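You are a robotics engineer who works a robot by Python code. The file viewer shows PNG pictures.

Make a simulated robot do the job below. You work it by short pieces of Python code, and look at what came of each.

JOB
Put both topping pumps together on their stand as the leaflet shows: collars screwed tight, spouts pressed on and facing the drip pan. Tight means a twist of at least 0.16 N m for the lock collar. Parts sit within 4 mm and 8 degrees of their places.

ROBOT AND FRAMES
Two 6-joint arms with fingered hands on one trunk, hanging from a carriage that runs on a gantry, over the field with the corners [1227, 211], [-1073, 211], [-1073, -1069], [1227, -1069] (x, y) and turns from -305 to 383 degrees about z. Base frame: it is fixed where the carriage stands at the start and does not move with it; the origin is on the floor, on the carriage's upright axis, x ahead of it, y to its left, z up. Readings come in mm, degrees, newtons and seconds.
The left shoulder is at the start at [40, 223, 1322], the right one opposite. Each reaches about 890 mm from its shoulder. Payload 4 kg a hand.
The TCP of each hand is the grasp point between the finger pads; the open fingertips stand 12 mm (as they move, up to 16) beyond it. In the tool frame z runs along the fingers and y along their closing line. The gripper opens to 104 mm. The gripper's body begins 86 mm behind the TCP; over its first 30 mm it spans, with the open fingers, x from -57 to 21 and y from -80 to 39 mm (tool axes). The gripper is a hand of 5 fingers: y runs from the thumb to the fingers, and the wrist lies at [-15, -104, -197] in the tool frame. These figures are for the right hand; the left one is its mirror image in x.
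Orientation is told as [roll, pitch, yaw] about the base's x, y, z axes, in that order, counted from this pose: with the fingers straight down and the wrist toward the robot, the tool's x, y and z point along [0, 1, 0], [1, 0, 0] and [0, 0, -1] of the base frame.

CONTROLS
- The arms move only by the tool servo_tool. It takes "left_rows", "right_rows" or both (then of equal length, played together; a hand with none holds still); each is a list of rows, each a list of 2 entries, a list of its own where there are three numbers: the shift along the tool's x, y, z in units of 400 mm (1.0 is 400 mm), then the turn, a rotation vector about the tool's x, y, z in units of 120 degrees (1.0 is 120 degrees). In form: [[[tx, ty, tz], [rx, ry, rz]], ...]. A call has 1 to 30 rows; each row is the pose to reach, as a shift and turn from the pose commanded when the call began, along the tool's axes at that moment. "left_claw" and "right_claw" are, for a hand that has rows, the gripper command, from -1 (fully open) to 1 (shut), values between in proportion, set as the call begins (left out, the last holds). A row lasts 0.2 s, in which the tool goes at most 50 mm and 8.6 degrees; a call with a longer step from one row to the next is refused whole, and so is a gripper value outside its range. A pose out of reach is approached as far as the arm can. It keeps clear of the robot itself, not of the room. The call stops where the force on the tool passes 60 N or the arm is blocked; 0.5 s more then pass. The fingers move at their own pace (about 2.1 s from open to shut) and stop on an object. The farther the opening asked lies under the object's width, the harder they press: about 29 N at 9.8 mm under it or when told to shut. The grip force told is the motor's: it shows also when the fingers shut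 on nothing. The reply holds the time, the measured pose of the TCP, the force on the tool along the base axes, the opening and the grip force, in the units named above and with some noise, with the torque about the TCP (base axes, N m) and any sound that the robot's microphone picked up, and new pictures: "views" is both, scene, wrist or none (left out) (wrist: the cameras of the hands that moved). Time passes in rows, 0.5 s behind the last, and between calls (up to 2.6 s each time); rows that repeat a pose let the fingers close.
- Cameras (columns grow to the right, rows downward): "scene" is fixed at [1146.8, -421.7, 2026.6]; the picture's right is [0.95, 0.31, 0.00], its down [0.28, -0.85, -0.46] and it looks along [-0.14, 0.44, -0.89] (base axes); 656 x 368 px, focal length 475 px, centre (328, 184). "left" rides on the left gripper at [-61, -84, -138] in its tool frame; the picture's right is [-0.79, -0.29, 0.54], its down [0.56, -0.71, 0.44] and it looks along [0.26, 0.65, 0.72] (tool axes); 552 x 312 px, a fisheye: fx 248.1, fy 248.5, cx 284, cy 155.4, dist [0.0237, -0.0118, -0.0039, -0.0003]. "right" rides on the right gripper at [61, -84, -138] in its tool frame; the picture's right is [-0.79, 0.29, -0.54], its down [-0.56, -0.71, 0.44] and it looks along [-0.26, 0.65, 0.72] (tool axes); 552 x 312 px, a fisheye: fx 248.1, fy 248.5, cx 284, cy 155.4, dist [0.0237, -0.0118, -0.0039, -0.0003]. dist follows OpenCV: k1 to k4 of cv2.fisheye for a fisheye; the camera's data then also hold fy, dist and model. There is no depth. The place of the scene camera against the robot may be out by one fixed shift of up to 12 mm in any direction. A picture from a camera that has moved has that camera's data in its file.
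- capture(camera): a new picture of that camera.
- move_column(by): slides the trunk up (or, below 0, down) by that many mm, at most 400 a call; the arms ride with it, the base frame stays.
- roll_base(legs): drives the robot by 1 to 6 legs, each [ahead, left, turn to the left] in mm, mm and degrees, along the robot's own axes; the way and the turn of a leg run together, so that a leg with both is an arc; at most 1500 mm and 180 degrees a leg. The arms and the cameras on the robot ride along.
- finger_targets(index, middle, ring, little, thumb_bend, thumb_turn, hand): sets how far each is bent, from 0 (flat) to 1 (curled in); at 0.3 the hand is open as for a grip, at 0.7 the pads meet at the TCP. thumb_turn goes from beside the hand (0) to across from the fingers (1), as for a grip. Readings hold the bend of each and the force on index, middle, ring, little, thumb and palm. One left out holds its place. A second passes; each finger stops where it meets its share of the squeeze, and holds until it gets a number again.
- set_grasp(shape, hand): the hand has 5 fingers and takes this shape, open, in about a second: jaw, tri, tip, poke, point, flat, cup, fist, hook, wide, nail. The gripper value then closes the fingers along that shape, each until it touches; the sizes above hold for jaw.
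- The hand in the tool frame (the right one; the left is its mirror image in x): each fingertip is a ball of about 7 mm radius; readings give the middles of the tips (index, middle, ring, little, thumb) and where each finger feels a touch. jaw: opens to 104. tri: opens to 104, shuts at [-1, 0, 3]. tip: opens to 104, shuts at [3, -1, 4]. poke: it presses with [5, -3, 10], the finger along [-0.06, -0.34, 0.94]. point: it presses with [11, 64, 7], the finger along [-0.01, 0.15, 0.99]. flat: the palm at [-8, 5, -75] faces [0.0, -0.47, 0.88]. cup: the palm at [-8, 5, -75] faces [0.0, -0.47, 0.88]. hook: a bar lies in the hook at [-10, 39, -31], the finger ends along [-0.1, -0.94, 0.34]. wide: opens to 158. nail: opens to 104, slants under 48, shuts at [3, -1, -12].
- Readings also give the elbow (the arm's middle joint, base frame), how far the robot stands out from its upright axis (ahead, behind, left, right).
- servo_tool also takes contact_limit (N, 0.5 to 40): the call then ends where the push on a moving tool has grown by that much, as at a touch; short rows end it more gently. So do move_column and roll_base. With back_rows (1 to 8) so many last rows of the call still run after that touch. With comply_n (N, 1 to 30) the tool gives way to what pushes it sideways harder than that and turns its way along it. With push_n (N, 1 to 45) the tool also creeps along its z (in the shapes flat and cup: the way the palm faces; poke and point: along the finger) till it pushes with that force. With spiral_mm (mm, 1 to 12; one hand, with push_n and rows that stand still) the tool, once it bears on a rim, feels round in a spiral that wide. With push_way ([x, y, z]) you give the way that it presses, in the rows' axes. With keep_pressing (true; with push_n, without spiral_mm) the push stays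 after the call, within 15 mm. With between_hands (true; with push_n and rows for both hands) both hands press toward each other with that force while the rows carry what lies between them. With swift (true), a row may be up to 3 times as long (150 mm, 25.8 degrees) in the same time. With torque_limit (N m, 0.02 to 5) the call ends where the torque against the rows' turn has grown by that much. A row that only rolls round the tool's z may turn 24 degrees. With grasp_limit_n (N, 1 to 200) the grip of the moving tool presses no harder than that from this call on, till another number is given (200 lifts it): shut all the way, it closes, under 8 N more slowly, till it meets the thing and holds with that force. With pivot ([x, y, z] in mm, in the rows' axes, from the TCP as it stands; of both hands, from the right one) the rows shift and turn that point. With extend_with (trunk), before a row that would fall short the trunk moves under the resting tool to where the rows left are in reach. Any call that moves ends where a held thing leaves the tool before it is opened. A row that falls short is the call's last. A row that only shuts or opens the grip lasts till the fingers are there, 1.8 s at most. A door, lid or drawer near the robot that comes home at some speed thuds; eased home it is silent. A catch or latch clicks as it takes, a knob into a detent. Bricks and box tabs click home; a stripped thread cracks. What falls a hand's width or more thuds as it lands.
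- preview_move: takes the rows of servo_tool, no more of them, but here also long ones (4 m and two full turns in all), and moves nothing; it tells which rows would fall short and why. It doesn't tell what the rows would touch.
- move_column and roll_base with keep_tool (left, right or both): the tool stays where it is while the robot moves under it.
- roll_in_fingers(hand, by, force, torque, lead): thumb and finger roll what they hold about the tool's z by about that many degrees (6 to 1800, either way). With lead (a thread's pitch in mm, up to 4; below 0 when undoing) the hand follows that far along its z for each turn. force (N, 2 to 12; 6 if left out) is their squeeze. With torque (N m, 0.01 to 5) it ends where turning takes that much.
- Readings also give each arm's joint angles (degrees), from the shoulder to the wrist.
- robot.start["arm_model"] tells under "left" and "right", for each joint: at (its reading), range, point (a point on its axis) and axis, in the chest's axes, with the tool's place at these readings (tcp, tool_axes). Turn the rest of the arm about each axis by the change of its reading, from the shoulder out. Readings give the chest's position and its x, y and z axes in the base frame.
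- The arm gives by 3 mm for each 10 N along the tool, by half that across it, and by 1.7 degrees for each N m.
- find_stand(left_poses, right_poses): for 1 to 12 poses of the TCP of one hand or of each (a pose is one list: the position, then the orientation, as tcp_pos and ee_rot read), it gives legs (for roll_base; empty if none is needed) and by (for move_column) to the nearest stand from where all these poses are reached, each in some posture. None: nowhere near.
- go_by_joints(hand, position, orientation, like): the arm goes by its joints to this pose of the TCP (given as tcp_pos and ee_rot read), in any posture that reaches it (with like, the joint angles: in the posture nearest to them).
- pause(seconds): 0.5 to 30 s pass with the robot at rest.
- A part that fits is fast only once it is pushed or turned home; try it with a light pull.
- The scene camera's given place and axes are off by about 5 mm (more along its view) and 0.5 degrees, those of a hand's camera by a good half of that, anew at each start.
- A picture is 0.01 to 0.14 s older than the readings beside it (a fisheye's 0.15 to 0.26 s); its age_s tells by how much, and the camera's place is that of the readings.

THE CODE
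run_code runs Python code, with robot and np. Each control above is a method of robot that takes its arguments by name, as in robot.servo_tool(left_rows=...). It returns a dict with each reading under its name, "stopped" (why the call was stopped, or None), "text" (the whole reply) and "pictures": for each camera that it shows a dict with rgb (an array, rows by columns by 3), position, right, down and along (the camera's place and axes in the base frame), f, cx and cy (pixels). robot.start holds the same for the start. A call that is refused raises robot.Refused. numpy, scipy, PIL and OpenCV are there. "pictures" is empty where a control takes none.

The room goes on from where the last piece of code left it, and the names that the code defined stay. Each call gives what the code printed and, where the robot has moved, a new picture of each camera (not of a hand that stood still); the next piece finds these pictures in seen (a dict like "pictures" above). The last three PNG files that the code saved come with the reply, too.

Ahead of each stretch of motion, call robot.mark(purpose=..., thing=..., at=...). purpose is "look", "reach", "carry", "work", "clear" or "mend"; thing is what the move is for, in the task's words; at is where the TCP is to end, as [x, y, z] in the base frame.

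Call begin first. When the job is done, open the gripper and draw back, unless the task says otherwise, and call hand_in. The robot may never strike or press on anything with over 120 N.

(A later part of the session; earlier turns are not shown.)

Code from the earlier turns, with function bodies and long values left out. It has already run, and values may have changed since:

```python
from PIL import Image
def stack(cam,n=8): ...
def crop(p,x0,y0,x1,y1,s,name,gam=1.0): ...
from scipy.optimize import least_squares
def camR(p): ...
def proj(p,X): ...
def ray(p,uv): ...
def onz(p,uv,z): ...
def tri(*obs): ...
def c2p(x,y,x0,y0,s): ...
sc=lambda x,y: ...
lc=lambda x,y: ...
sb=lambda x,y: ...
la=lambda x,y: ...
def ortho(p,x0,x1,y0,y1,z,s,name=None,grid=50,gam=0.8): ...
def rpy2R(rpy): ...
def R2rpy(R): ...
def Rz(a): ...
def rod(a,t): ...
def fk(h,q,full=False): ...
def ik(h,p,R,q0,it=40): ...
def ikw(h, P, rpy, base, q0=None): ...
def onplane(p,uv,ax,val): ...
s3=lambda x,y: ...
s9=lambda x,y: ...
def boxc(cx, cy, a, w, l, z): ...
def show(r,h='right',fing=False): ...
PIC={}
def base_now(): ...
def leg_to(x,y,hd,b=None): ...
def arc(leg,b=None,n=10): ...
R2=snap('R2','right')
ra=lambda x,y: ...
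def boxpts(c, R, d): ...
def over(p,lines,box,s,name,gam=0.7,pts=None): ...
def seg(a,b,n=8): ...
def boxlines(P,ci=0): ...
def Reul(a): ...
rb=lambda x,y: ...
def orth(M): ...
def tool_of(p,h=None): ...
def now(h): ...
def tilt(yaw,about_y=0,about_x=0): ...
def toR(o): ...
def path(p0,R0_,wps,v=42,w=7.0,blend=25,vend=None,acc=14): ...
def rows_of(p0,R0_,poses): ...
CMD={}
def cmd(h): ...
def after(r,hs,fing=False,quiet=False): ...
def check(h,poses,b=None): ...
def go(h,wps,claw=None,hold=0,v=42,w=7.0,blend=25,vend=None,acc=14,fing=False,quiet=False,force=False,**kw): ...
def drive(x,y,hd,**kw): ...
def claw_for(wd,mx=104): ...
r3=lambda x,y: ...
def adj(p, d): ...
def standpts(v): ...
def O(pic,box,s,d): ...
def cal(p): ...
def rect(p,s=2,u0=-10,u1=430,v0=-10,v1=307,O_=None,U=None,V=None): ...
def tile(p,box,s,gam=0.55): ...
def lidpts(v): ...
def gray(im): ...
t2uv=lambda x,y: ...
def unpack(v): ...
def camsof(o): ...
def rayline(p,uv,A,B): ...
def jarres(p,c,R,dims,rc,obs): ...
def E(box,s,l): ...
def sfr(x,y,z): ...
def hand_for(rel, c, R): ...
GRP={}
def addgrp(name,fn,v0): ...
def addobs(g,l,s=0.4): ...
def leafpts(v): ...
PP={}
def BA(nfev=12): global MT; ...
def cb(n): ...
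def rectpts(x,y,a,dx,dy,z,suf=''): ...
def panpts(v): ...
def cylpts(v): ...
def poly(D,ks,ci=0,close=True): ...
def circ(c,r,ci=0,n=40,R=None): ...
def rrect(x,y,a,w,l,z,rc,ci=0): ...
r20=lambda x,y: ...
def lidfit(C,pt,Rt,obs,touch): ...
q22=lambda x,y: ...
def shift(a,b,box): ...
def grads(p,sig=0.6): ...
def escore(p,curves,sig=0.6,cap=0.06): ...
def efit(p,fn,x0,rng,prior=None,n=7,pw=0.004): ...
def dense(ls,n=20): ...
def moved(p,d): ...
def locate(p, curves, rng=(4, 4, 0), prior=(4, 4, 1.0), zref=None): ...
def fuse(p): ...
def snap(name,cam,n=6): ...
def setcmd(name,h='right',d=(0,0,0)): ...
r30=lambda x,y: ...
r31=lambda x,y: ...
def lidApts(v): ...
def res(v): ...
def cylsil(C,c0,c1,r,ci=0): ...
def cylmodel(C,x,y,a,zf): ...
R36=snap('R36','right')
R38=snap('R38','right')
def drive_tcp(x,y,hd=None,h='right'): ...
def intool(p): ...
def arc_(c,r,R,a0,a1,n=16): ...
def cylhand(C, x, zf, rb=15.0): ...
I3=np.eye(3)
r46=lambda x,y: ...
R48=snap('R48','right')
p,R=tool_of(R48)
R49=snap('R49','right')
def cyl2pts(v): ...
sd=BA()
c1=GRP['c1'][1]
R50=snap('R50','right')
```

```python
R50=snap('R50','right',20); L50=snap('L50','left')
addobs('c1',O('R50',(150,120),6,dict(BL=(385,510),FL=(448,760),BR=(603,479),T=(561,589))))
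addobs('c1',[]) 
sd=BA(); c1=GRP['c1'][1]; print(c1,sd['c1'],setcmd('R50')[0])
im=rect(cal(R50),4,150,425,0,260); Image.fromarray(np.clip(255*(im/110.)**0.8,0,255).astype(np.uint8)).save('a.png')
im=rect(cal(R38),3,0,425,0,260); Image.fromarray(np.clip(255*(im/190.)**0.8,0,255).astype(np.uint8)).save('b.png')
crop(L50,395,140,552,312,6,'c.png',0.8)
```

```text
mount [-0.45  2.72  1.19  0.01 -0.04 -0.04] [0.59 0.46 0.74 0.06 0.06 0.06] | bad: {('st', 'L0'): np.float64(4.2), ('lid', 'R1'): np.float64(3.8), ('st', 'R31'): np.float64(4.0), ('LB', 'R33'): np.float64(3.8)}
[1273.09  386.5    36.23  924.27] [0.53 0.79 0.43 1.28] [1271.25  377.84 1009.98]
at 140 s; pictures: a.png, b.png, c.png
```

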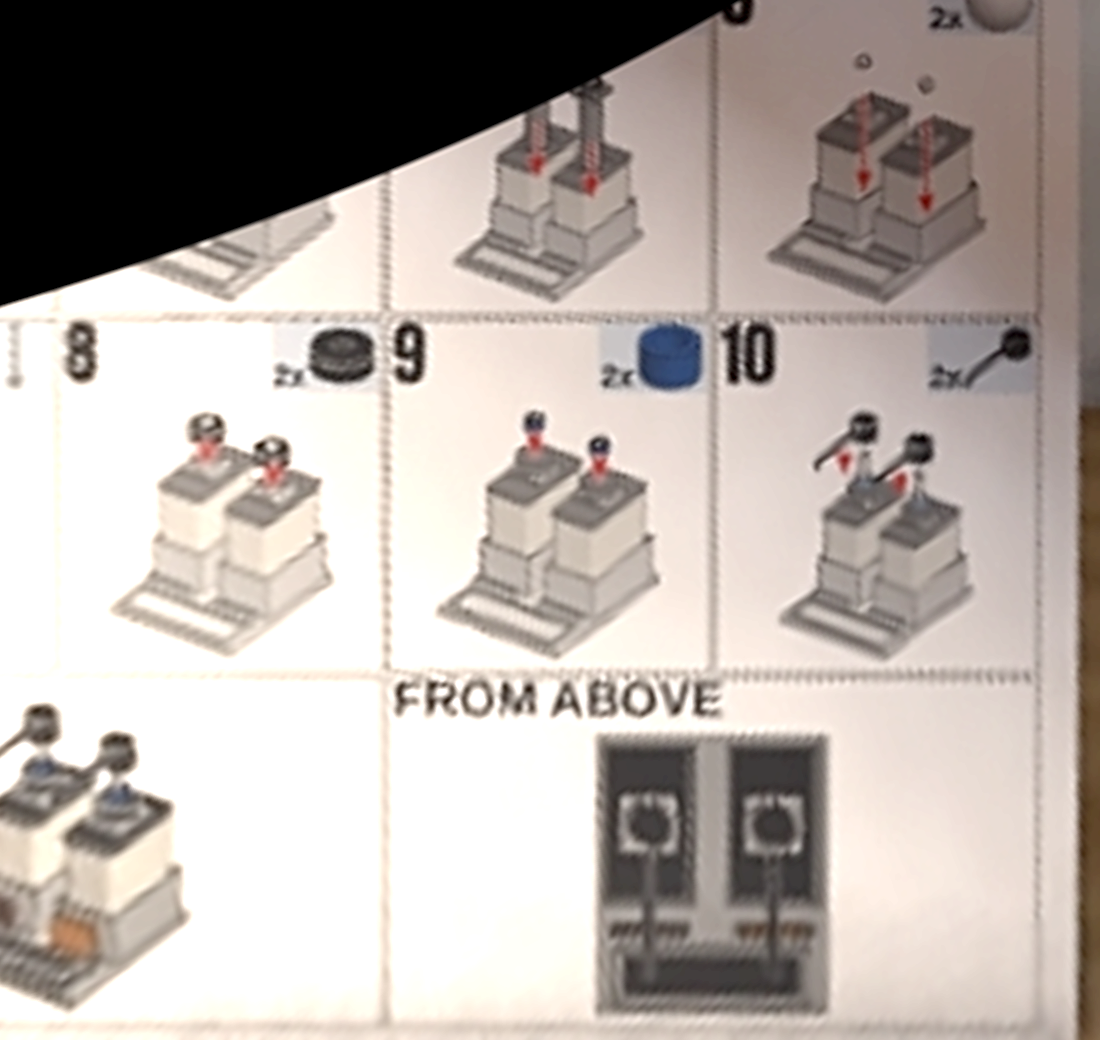

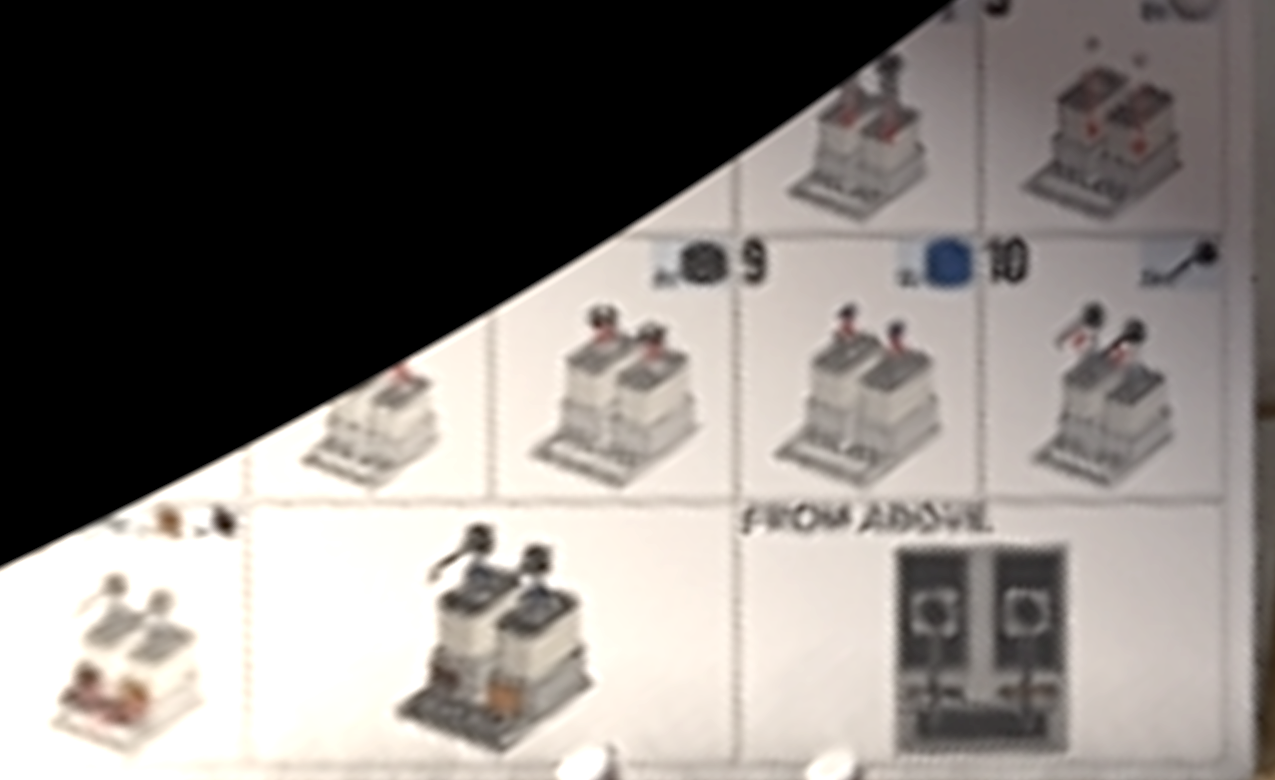

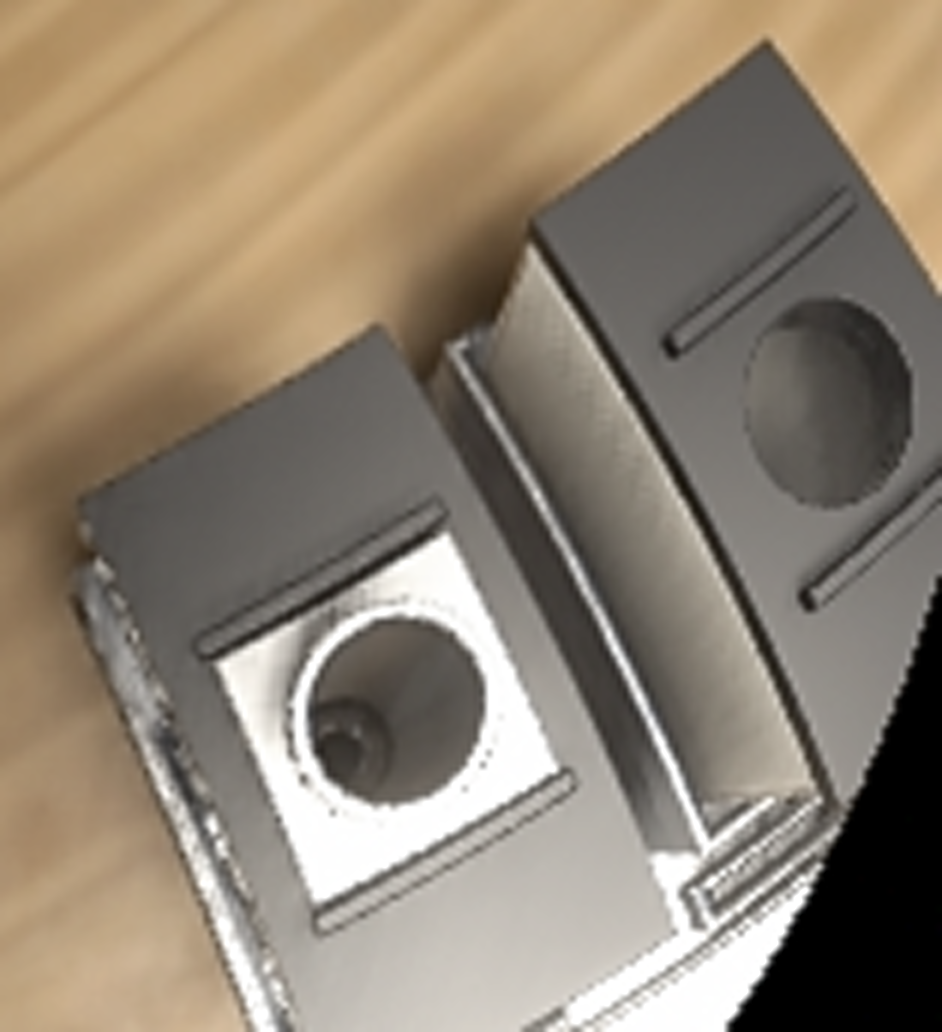

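```python
RG=toR(76); G=np.array([c1[0],c1[1],c1[3]+11.8])+RG@[0.7,-0.3,0]
robot.mark(purpose='reach',thing='pump cylinder',at=G.tolist())
r=go('right',[(G+[0,0,30],RG),(G,RG)],v=18,acc=10,blend=8)
R51=snap('R51','right')
C=locate(R51,poly(cyl2pts(c1),['BR','BL','FL'],close=False)+circ([c1[0],c1[1],c1[3]+14],12.7),rng=(2,2,0),prior=(3,3,0.5),zref=G[2]); print(RG.T@(np.array([c1[0],c1[1],G[2]])-C['tcp']))
over(C,cylmodel(C,*c1[:3],c1[3]),(180,130,360,290),6,'a.png',0.5,pts=np.array(r['right_fingertips'])@tool_of(R51)[1].T+C['tcp']);
```

```text
t=141.5 stop=None base=[766.2, -142.5, 84.6] chest z=1322
 right p=[1271.9, 385.1, 934.8] rot=[0.0, 0.1, 76.2] F=[0.2, -0.1, 0.8] T=[-0.02, 0.03, 0.04] w=50.9 g=0.0 q=[19.3, 27.2, 0.0, 91.6, 21.9, -74.1, 8.8]
  >> right joints allow a turn about the tool's z of: [130.0, -90.0]
  now right [1271.21  386.01  936.5 ] [ 0.15 -0.04 76.23] cmd [1272.34  386.38  936.07]
located by [-0.85  0.34 -0.12] score 0.35 tcp [1270.7   385.89  935.95]
[-2.17  1.17 -0.12]
at 142 s; pictures: scene, right, a.png
```

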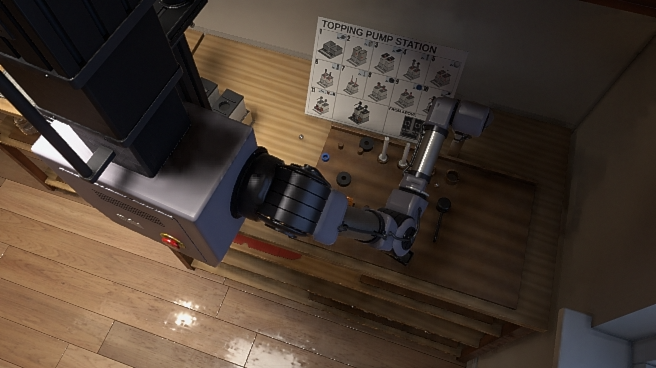

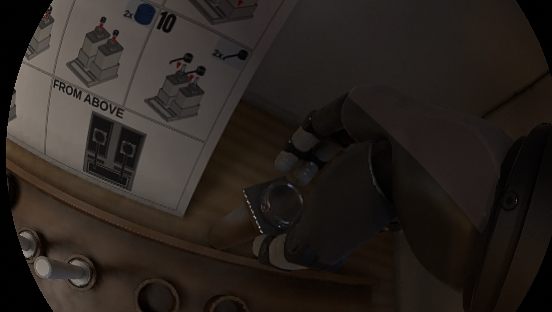

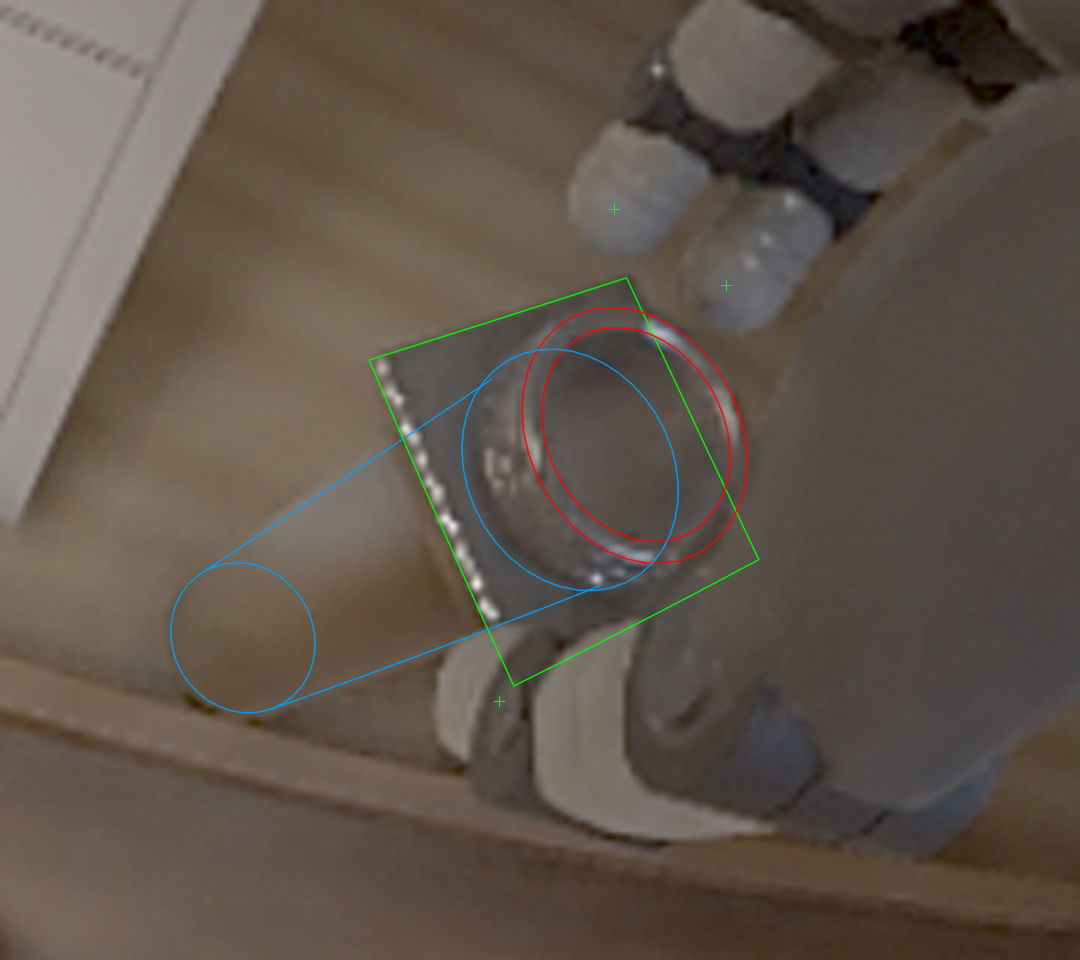

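```python
G2=G+RG@[-1.5,0.2,0]
r=go('right',[(G2,RG)],hold=4,claw=1,grasp_limit_n=20,fing=True)
R52=snap('R52','right')
if min(r['right_finger forces'][0],r['right_finger forces'][1],r['right_finger forces'][4])>2:
    robot.mark(purpose='carry',thing='pump cylinder',at=[622,251,958])
    r=go('right',[(G2+[0,0,35],RG),(G2+[-12,-12,135],tilt(102,0,-4)),(G2+[-25,-20,162],tilt(108.7,0,-6))],v=32,blend=15,fing=True)
    R53=snap('R53','right')
```

```text
t=143.7 stop=None base=[766.2, -142.5, 84.6] chest z=1322
 right p=[1272.3, 385.1, 936.6] rot=[0.0, -0.1, 76.3] F=[0.5, 1.0, 2.6] T=[0.1, 0.0, 0.02] w=32.7 g=15.9 q=[19.0, 27.5, 0.0, 91.7, 22.2, -73.8, 8.9]
  tips=[[7.5, 23.3, 3.9], [-9.0, 23.3, 3.9], [-27.5, -4.8, -62.2], [-42.7, -8.7, -68.2], [-0.2, -21.8, 1.2]] ff=[6.1, 6.9, 0.1, 0.0, 10.4, 0.1] bend=[0.57, 0.58, 1.0, 1.0, 0.57, 1.0]
  >> left_mean force: [0.12, 0.03, -0.15] | right_mean force: [0.15, 0.27, 0.79] | right_touch: [[3.8, 25.3, 11.4], [-5.8, 21.2, 11.3], -, -, [0.7, -17.6, 2.5]] | right joints allow a turn about the tool's z of: [130.0, -90.0]
  now right [1272.16  384.54  935.38] [ 0.2  -0.2  76.34] cmd [1273.85  386.21  936.07]
t=146.3 stop=None base=[766.2, -142.5, 84.6] chest z=1322
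 right p=[1248.4, 364.0, 1097.4] rot=[-0.2, -5.8, 108.8] F=[0.4, 0.4, -1.2] T=[0.03, -0.01, -0.02] w=26.4 g=20.0 q=[24.2, 48.7, 0.0, 106.9, 62.2, -82.1, -7.5]
  tips=[[6.7, 19.4, 3.3], [-9.7, 19.2, 2.6], [-26.3, -4.8, -66.2], [-43.2, -7.5, -69.3], [0.2, -17.5, 1.7]] ff=[9.0, 8.5, 0.1, 0.1, 16.1, 0.0] bend=[0.61, 0.61, 1.0, 1.0, 0.59, 1.0]
  >> right_touch: [[5.1, 15.9, 3.2], [-7.7, 15.4, 2.4], -, -, [-0.5, -13.0, 2.3]] | right joints allow a turn about the tool's z of: [100.0, -60.0]
  now right [1248.41  364.57 1096.79] [ -0.07  -5.93 108.78] cmd [1248.85  366.21 1098.07]
at 146 s; pictures: scene, right
```

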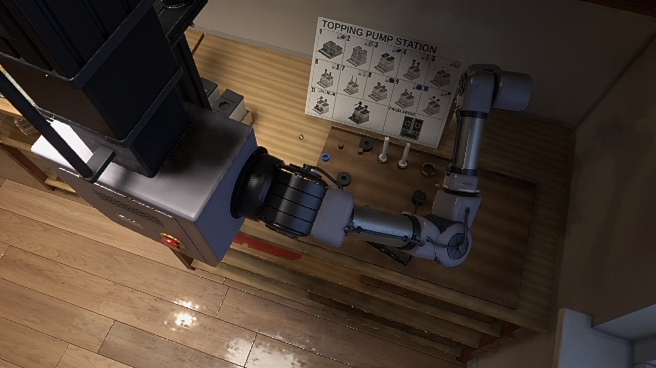

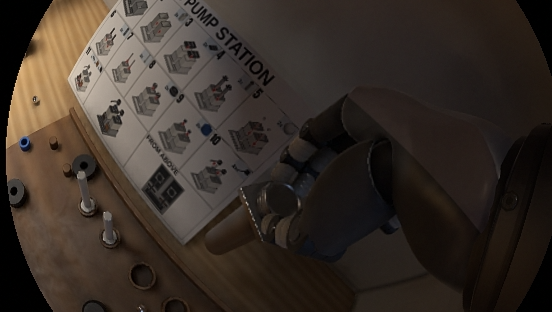

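```python
r=drive_tcp(622,236,hd=95); print(r['right_fingertips'],r['right_finger forces'])
R54=snap('R54','right',10); print(tool_of(R54)[0],R2rpy(tool_of(R54)[1]))
crop(R54,130,140,330,312,7,'a.png',0.6)
crop(R53,195,160,315,265,8,'b.png',0.45)
```

```text
t=149.9 stop=None base=[231.4, -350.6, 95.5] chest z=1322
 right p=[609.4, 238.3, 1097.5] rot=[-0.1, -5.8, 119.9] F=[-0.6, -0.5, -1.4] T=[0.01, 0.04, -0.03] w=23.4 g=20.0 q=[24.3, 48.5, 0.0, 106.8, 62.1, -82.2, -7.5]
  >> right_touch: [[4.6, 16.8, 4.5], [-8.1, 15.1, 3.1], -, -, [1.5, -12.4, 2.3]]
[[7.3, 19.9, 4.1], [-10.1, 18.9, 3.5], [-26.3, -4.8, -66.2], [-43.2, -7.5, -69.3], [1.2, -17.8, 2.3]] [9.3, 8.1, 0.0, 0.1, 15.9, 0.1]
[ 608.69  238.67 1097.21] [ -0.1   -5.84 119.95]
at 150 s; pictures: scene, right, left, a.png, b.png
```

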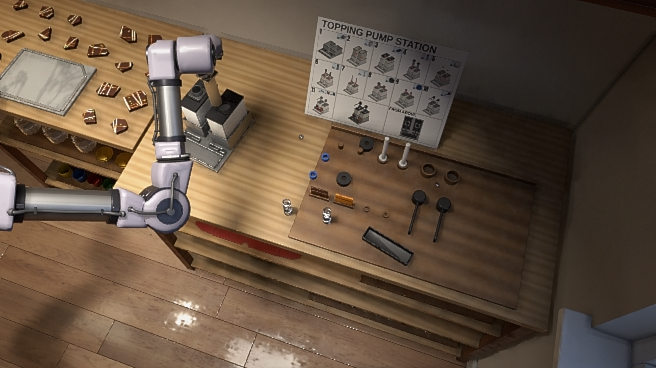

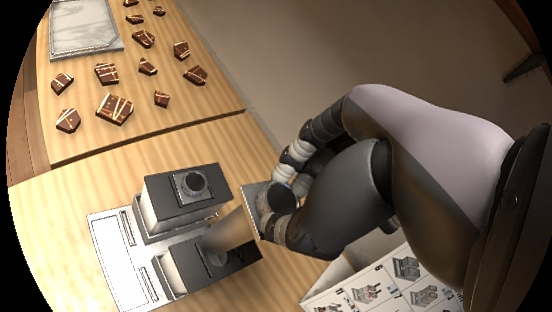

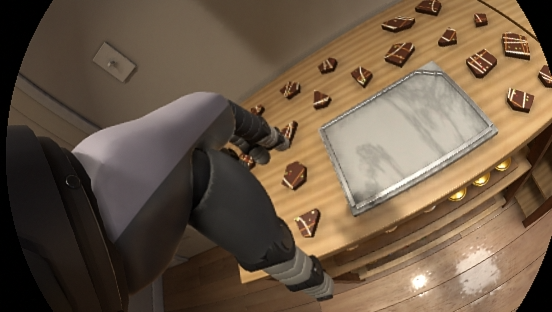

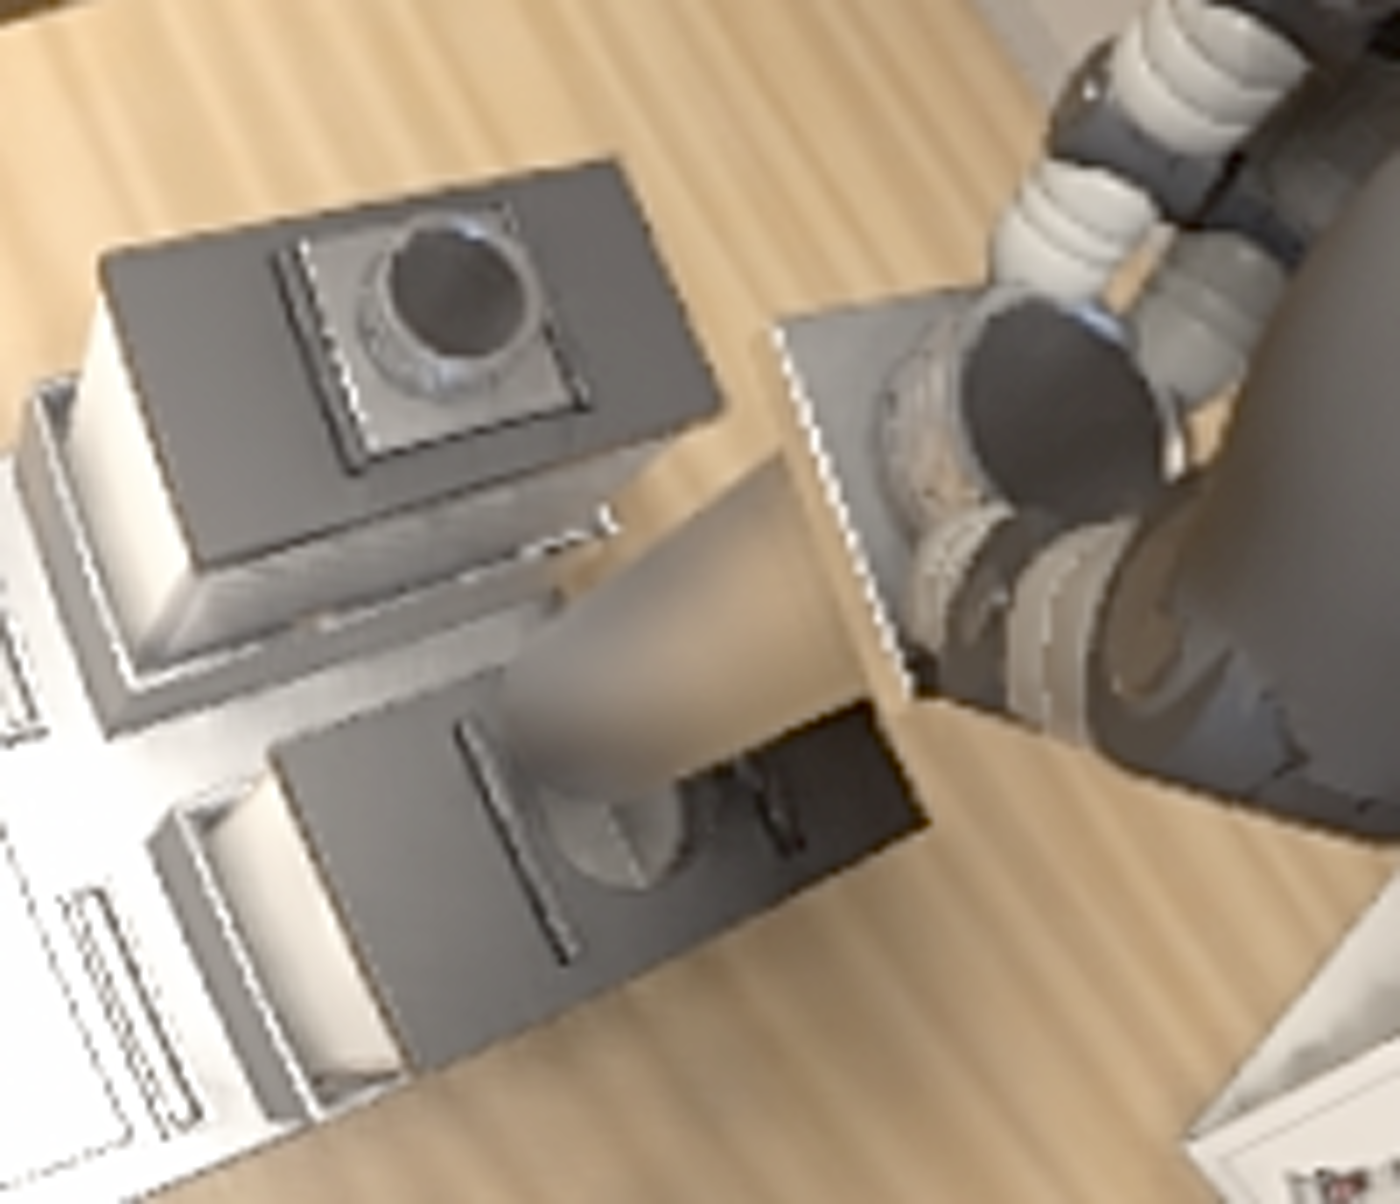

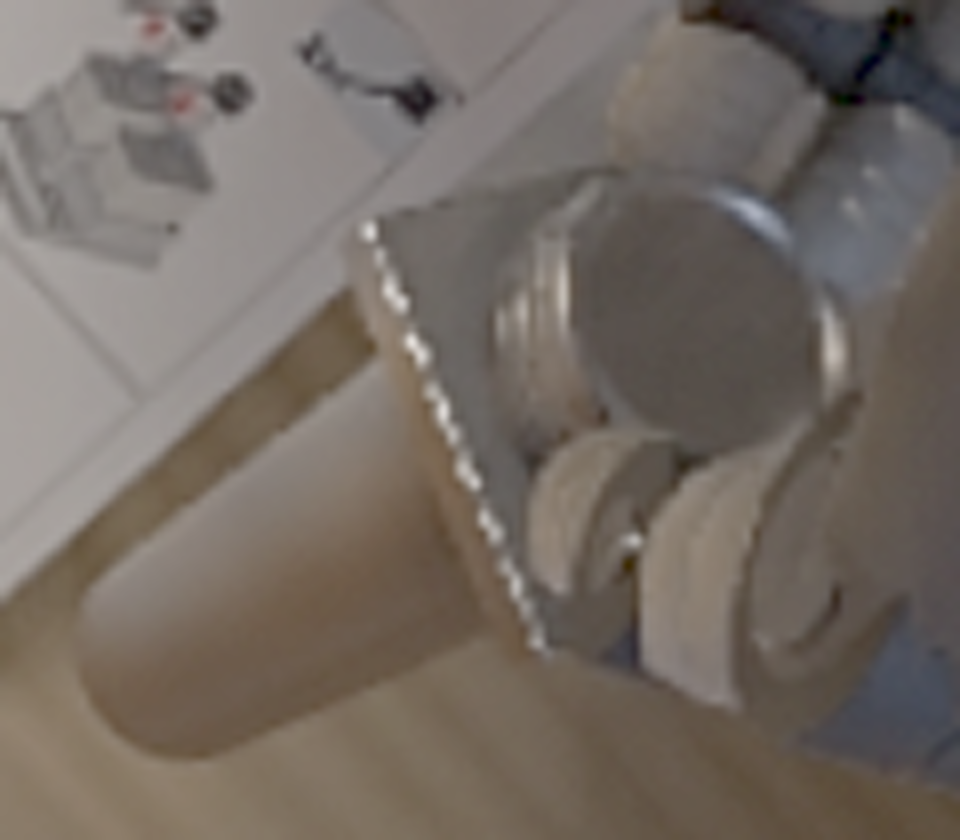

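```python
T54=intool(R54); q=lambda x,y:c2p(x,y,130,140,7)
def circres(C,uv,c,R,r):
    d=ray(C,uv); n=R[:,2]; X=C['position']+d*((c-C['position'])@n)/(d@n); return np.linalg.norm(X-c)-r
def res(v):
    _,a,b,R=cylhand(T54,v[:5],v[5]); k=lambda u,w:a+R@[u*20.3,w*20.3,0]; b=b+R[:,2]*0.6; top=a-R[:,2]*14
    out=list((proj(T54,[k(1,1),k(1,-1),top])-np.array([q(775,323),q(911,698),q(1062,410)])).ravel())
    out+=[rayline(T54,q(985,285),k(1,1),k(-1,1))*1.4]
    out+=[abs(rayline(T54,q(*u),a,b))-15 for u in [(780,455),(600,575),(860,697),(690,775)]]
    out+=[circres(T54,q(*u),b,R,15)*0.8 for u in [(503,700),(520,765),(570,797),(630,797)]]
    nk=a-R[:,2]*(v[5]-3.2); out+=[(nk[0]+0.3)/0.7,(nk[1]-2.2)/0.7,(v[5]-12)/1.5]
    return out
f=least_squares(res,[-0.3,2,1,-2,-40,12]); print(f.x,f.fun); XC=f.x[:5].copy(); ZF=f.x[5]
_,a,b,Rc=cylhand(T54,XC,ZF)
over(T54,cylsil(T54,a,b,15)+circ(b+Rc[:,2]*0.6,15,R=Rc)+circ(a-Rc[:,2]*14,12.7,R=Rc),(170,160,330,290),7,'a.png',0.6)
addobs('LA',O('R54',(130,140),7,dict(FL=(101,257),BL=(618,155),BR=(724,405),FR=(203,565))))
addobs('LB',O('R54',(130,140),7,dict(FL=(273,747),BR=(932,822),FR=(420,1071))))
addobs('cA',O('R54',(130,140),7,dict(FL=(300,240),FR=(376,455),BR=(574,398),T=(458,291))))
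addobs('st',O('R54',(130,140),7,dict(AFR=(135,697),AFRb=(108,740),BFL=(172,803),BFLb=(145,843),BFR=(313,1122),ABR=(620,527))),0.6)
sd=BA(); LA=GRP['LA'][1]; LB=GRP['LB'][1]; print(LA,LB,GRP['cA'][1]); pt,Rt=setcmd('R54'); print(pt,pt+Rt@b)
over(cb('R54'),circ([LB[0],LB[1],LB[3]],16.3)+poly(rectpts(*LB[:3],57.3,109.5,LB[3]),['FL','FR','BR','BL']),(160,220,280,300),9,'b.png',0.6);
```

```text
[ -0.02   1.55   0.74  -7.53 -44.39  13.22] [-0.87 -0.89 -0.08  0.51  1.46  1.14 -0.62 -0.41  1.47  0.6   0.64 -0.24  0.17 -0.38 -0.02  0.31  0.13  0.81]
mount [-0.42  2.67  1.02 -0.   -0.03 -0.05] [0.59 0.45 0.73 0.06 0.06 0.05] | bad: {('st', 'L0'): np.float64(4.2), ('lid', 'R1'): np.float64(3.8), ('st', 'R31'): np.float64(4.0), ('LB', 'R33'): np.float64(4.0)}
[534.11 267.   -10.22 940.79  57.11 109.33] [622.13 251.35 -10.44 939.94] [534.04 266.28 -10.63 947.16]
[ 609.95  239.29 1097.73] [606.37 244.49 962.15]
at 150 s; pictures: a.png, b.png
```

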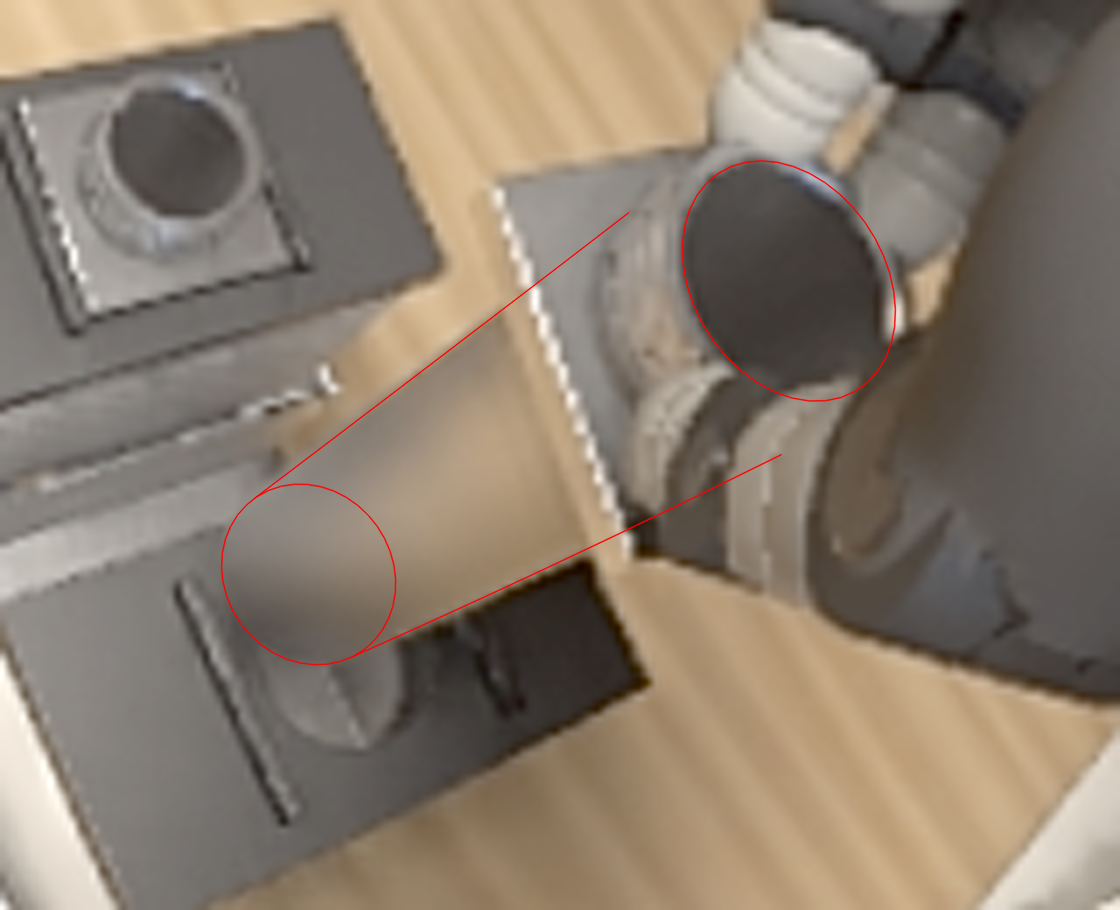

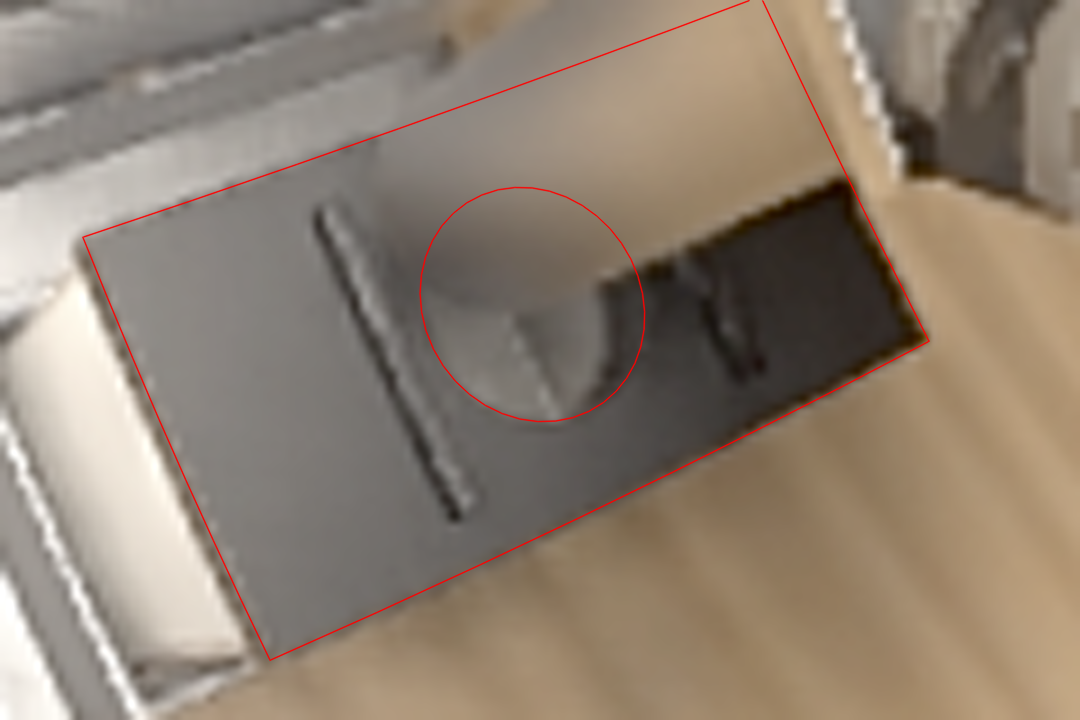

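```python
foot=b+Rc[:,2]*0.6; hole=np.array([LB[0],LB[1],940.5])
Rn=tilt(119.9,0,-10.2); ax=Rn@Rc[:,2]; dl=-ax*[1,1,0]; dl/=np.linalg.norm(dl); print(ax,dl)
Pn=hole-dl*2+[0,0,5]-Rn@foot
r=go('right',[(Pn+[0,0,5],Rn),(Pn,Rn)],v=14,w=3,acc=8,blend=3)
R55=snap('R55','right',10); T55=intool(R55)
def footcurves(T,x,zf):
    _,a,b,R=cylhand(T,[XC[0],XC[1],x[0],x[1],XC[4]],zf); az=np.degrees(np.arctan2(T['position'][1]-b[1],T['position'][0]-b[0]))
    return [arc_(b,15,I3,az-80,az+80,20)]+[np.linspace(s[0][0],s[0][-1],14) for s in cylsil(T,a+R[:,2]*50,b,15)]
x,s=efit(T55,lambda x:footcurves(T55,x,ZF),XC[2:4],[4,4],n=11); print(x,s)
over(T55,footcurves(T55,x,ZF),(150,185,310,312),8,'b.png',0.55);
```

```text
[-0.06  0.09 -0.99] [ 0.55 -0.84  0.  ]
t=151.0 stop=None base=[231.1, -350.7, 95.5] chest z=1322
 right p=[628.3, 238.5, 1081.2] rot=[-0.3, -10.0, 120.0] F=[1.0, -0.1, -0.8] T=[-0.01, 0.0, -0.06] w=23.4 g=19.3 q=[17.1, 55.6, 0.0, 105.9, 68.3, -69.0, -9.6]
  >> right_touch: [[5.1, 17.1, 4.2], [-9.2, 14.6, 3.5], -, -, [0.7, -11.5, 1.7]] | right joints allow a turn about the tool's z of: [110.0, -60.0]
  now right [ 628.63  237.71 1080.77] [ -0.26 -10.05 120.01] cmd [ 629.98  238.96 1080.81]
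[  3.34 -12.29] 0.41946406581453655
at 151 s; pictures: scene, right, b.png
```

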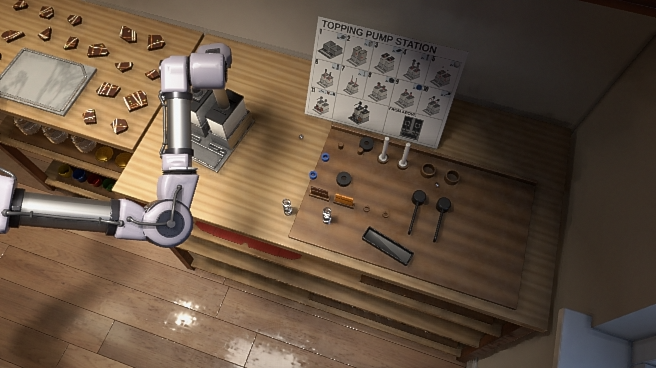

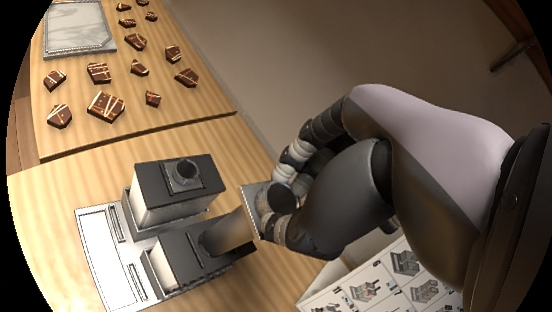

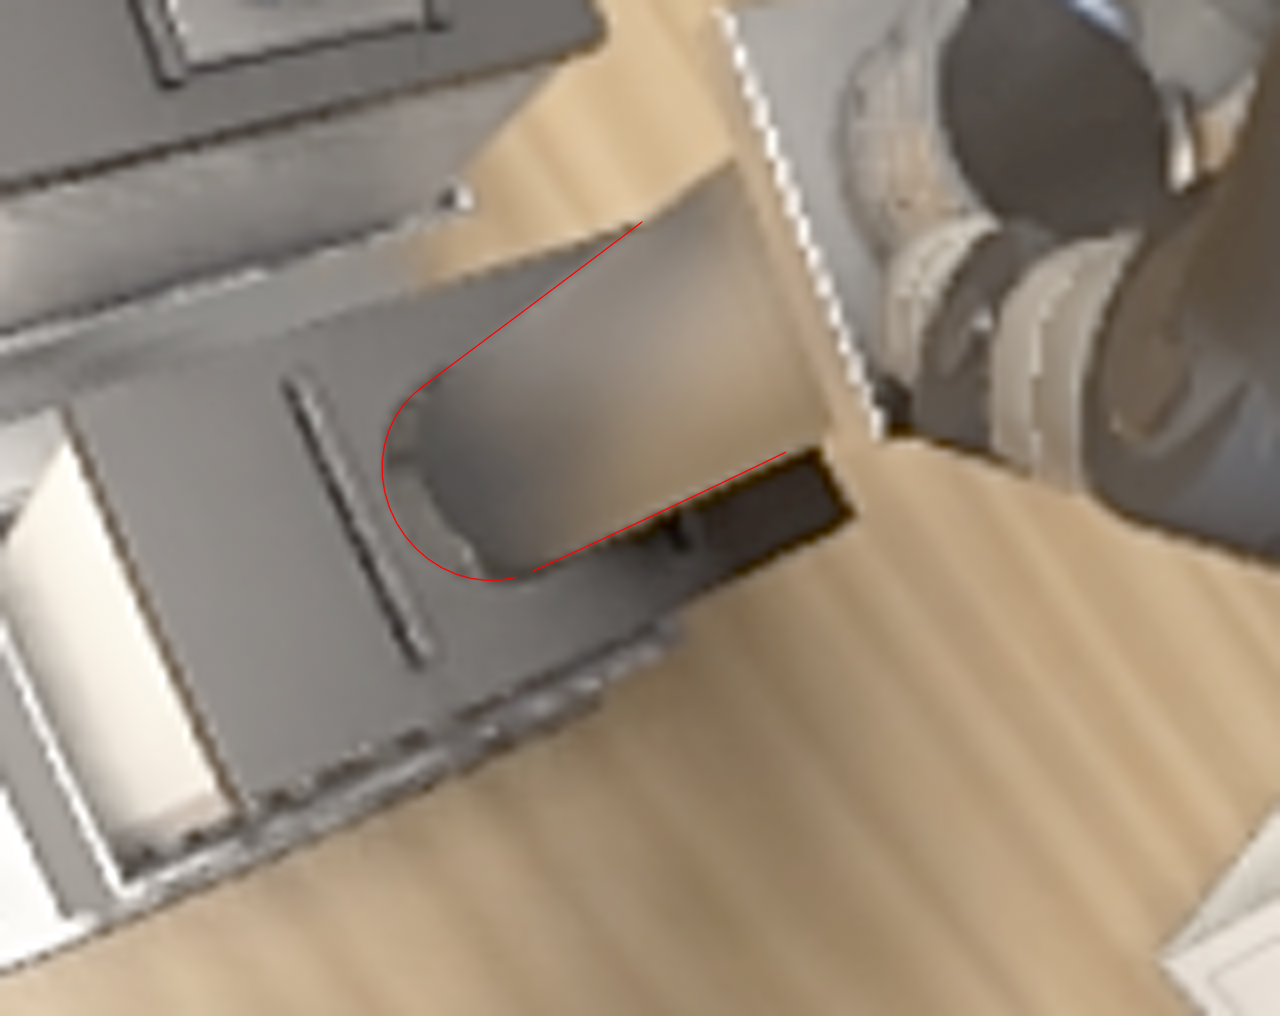

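```python
q=lambda x,y:c2p(x,y,150,185,8)
def res(v):
    _,a_,b_,R=cylhand(T55,[XC[0],XC[1],v[0],v[1],XC[4]],ZF); b_=b_+R[:,2]*0.6
    return [abs(rayline(T55,q(*u),a_,b_))-15 for u in [(760,472),(560,562),(660,212),(735,160)]]+[circres(T55,q(*u),b_,R,15) for u in [(424,420),(420,470),(445,530),(500,578)]]
f=least_squares(res,XC[2:4]); print(f.x,f.fun); XC[2:4]=f.x
_,a,b,Rc=cylhand(T55,XC,ZF); foot=b+Rc[:,2]*0.6
C=cal(R55); p,R=tool_of(R55); CMD['right']=(p,R)
cs=[onz(C,q(*u),940.5)[:2]-(Rz(LB[2])@[sx*28.7,sy*54.8,0])[:2] for u,sx,sy in (((66,405),-1,-1),((247,808),1,-1),((858,513),1,1))]
fh=least_squares(lambda v:[circres(C,q(*u),np.r_[v,940.5],I3,16.3) for u in [(385,470),(410,545),(415,395),(470,580)]],LB[:2]); print(cs,fh.x,fh.fun)
hole=np.r_[np.mean(cs+[fh.x],0),940.5]; print('foot',p+R@foot,'hole',hole)
ax=R@Rc[:,2]; dl=-ax*[1,1,0]; dl/=np.linalg.norm(dl); print(ax)
assert np.linalg.norm((p+R@foot-hole)[:2])<6
wp=[hole-dl*2.0+[0,0,3.0],hole-dl*2.0+[0,0,0.2],hole+dl*1.0+[0,0,-0.3],hole+dl*2.5+[0,0,-2],hole+dl*2.0+[0,0,-9]]
r=go('right',[(w-R@foot,None) for w in wp],v=1.8,acc=1.8,vend=1.8,blend=0.5,contact_limit=4,fing=True)
R56=snap('R56','right'); p,R=tool_of(R56); print('foot',p+R@foot)
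crop(R56,150,130,350,312,6,'b.png',0.6)
```

```text
[-0.77 -9.14] [ 0.22 -0.74  0.56 -0.16  0.12 -0.42 -0.45  1.12]
[array([621.85, 249.54]), array([621.84, 250.57]), array([619.1 , 250.54])] [621.34 249.71] [-0.13  0.52 -0.19 -0.49]
foot [622.39 251.51 945.35] hole [621.03 250.09 940.5 ]
[-0.03  0.08 -1.  ]
t=153.0 stop=stopped in row 8 (right hand): the force on the tool changed by as much as was asked; the commanded pose now lies on the row's line, as far along as the tool got base=[231.1, -350.7, 95.5] chest z=1322
 right p=[628.0, 235.2, 1076.9] rot=[-0.3, -10.2, 120.0] F=[-0.7, 1.1, 0.1] T=[0.04, 0.01, -0.04] w=23.1 g=20.1 q=[15.6, 56.2, 0.0, 106.6, 68.4, -67.6, -9.1]
  tips=[[7.3, 19.9, 4.1], [-10.1, 20.0, 4.1], [-26.3, -4.8, -66.2], [-43.2, -7.5, -69.3], [0.5, -17.5, 2.3]] ff=[8.9, 10.0, 0.0, 0.0, 16.8, 0.0] bend=[0.6, 0.6, 1.0, 1.0, 0.61, 1.0]
  >> right_touch: [[4.9, 17.1, 3.9], [-8.5, 16.3, 4.2], -, -, [0.2, -12.0, 2.0]] | right joints allow a turn about the tool's z of: [110.0, -60.0] | stopped in row 8 (right hand): the force on the tool changed by as much as was asked; the commanded pose now lies on the row's line, as far along as the tool got
  now right [ 626.98  234.68 1077.15] [ -0.24 -10.27 119.95] cmd None
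foot [621.14 248.76 941.44]
at 153 s; pictures: scene, right, b.png
```

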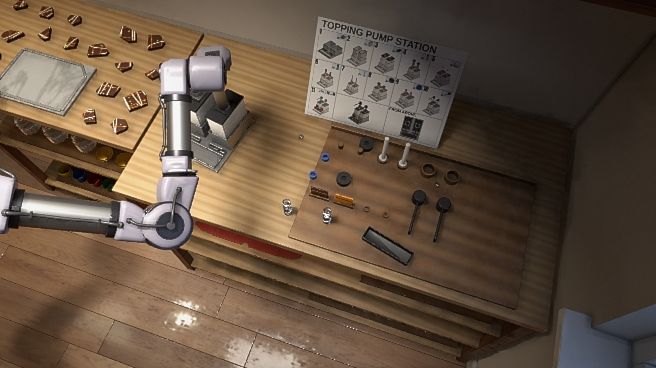

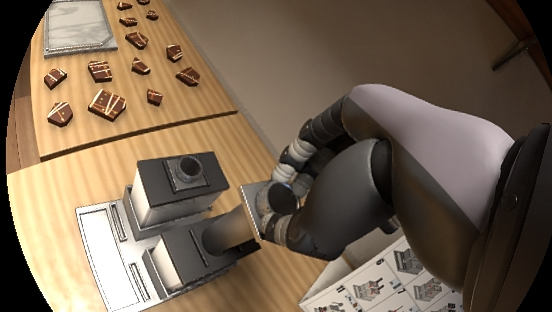

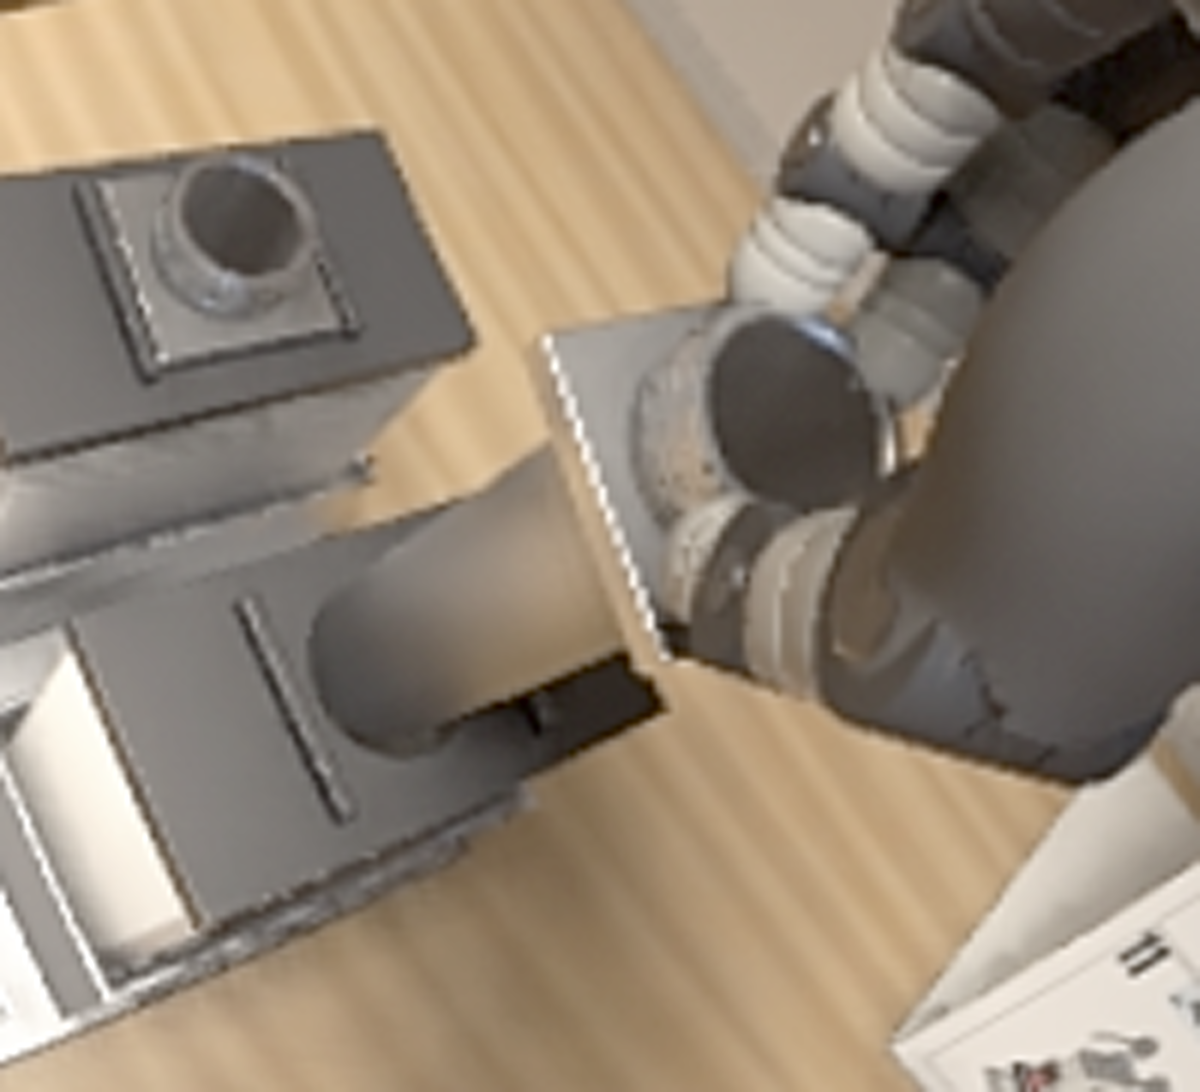

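```python
import inspect
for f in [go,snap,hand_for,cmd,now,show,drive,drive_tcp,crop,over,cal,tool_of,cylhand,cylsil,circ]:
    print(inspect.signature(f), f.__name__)
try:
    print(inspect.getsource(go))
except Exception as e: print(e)
snap('R57','right',4); snap('S57','scene',4)
p=PIC['R57']
crop(p,0,0,552,312,2,'a.png',0.8)
print(tool_of(p)); print(foot,a,hole,dl,XC)
```

```text
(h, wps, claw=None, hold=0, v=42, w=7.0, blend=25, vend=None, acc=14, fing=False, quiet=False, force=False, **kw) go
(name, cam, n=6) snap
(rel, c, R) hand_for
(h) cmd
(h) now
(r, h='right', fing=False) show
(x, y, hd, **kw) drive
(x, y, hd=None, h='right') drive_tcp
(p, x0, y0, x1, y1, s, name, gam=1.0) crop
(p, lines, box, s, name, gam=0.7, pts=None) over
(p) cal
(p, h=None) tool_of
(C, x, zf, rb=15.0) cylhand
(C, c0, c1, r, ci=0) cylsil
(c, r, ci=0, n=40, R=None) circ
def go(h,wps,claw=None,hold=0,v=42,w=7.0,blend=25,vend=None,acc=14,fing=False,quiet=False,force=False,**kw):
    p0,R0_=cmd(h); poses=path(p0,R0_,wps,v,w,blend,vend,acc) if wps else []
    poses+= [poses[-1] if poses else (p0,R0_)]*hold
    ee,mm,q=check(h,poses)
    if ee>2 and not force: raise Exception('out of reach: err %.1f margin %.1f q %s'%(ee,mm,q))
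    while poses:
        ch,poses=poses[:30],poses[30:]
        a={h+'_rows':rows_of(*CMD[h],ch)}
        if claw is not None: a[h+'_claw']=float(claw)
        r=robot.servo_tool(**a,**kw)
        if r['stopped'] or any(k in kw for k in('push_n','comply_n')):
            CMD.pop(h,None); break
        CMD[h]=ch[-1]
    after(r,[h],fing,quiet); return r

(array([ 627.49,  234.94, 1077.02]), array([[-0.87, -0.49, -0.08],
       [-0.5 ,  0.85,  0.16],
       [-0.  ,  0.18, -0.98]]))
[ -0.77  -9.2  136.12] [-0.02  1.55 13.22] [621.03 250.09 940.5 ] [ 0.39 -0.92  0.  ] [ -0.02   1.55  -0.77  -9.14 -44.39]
at 153 s; pictures: a.png
```

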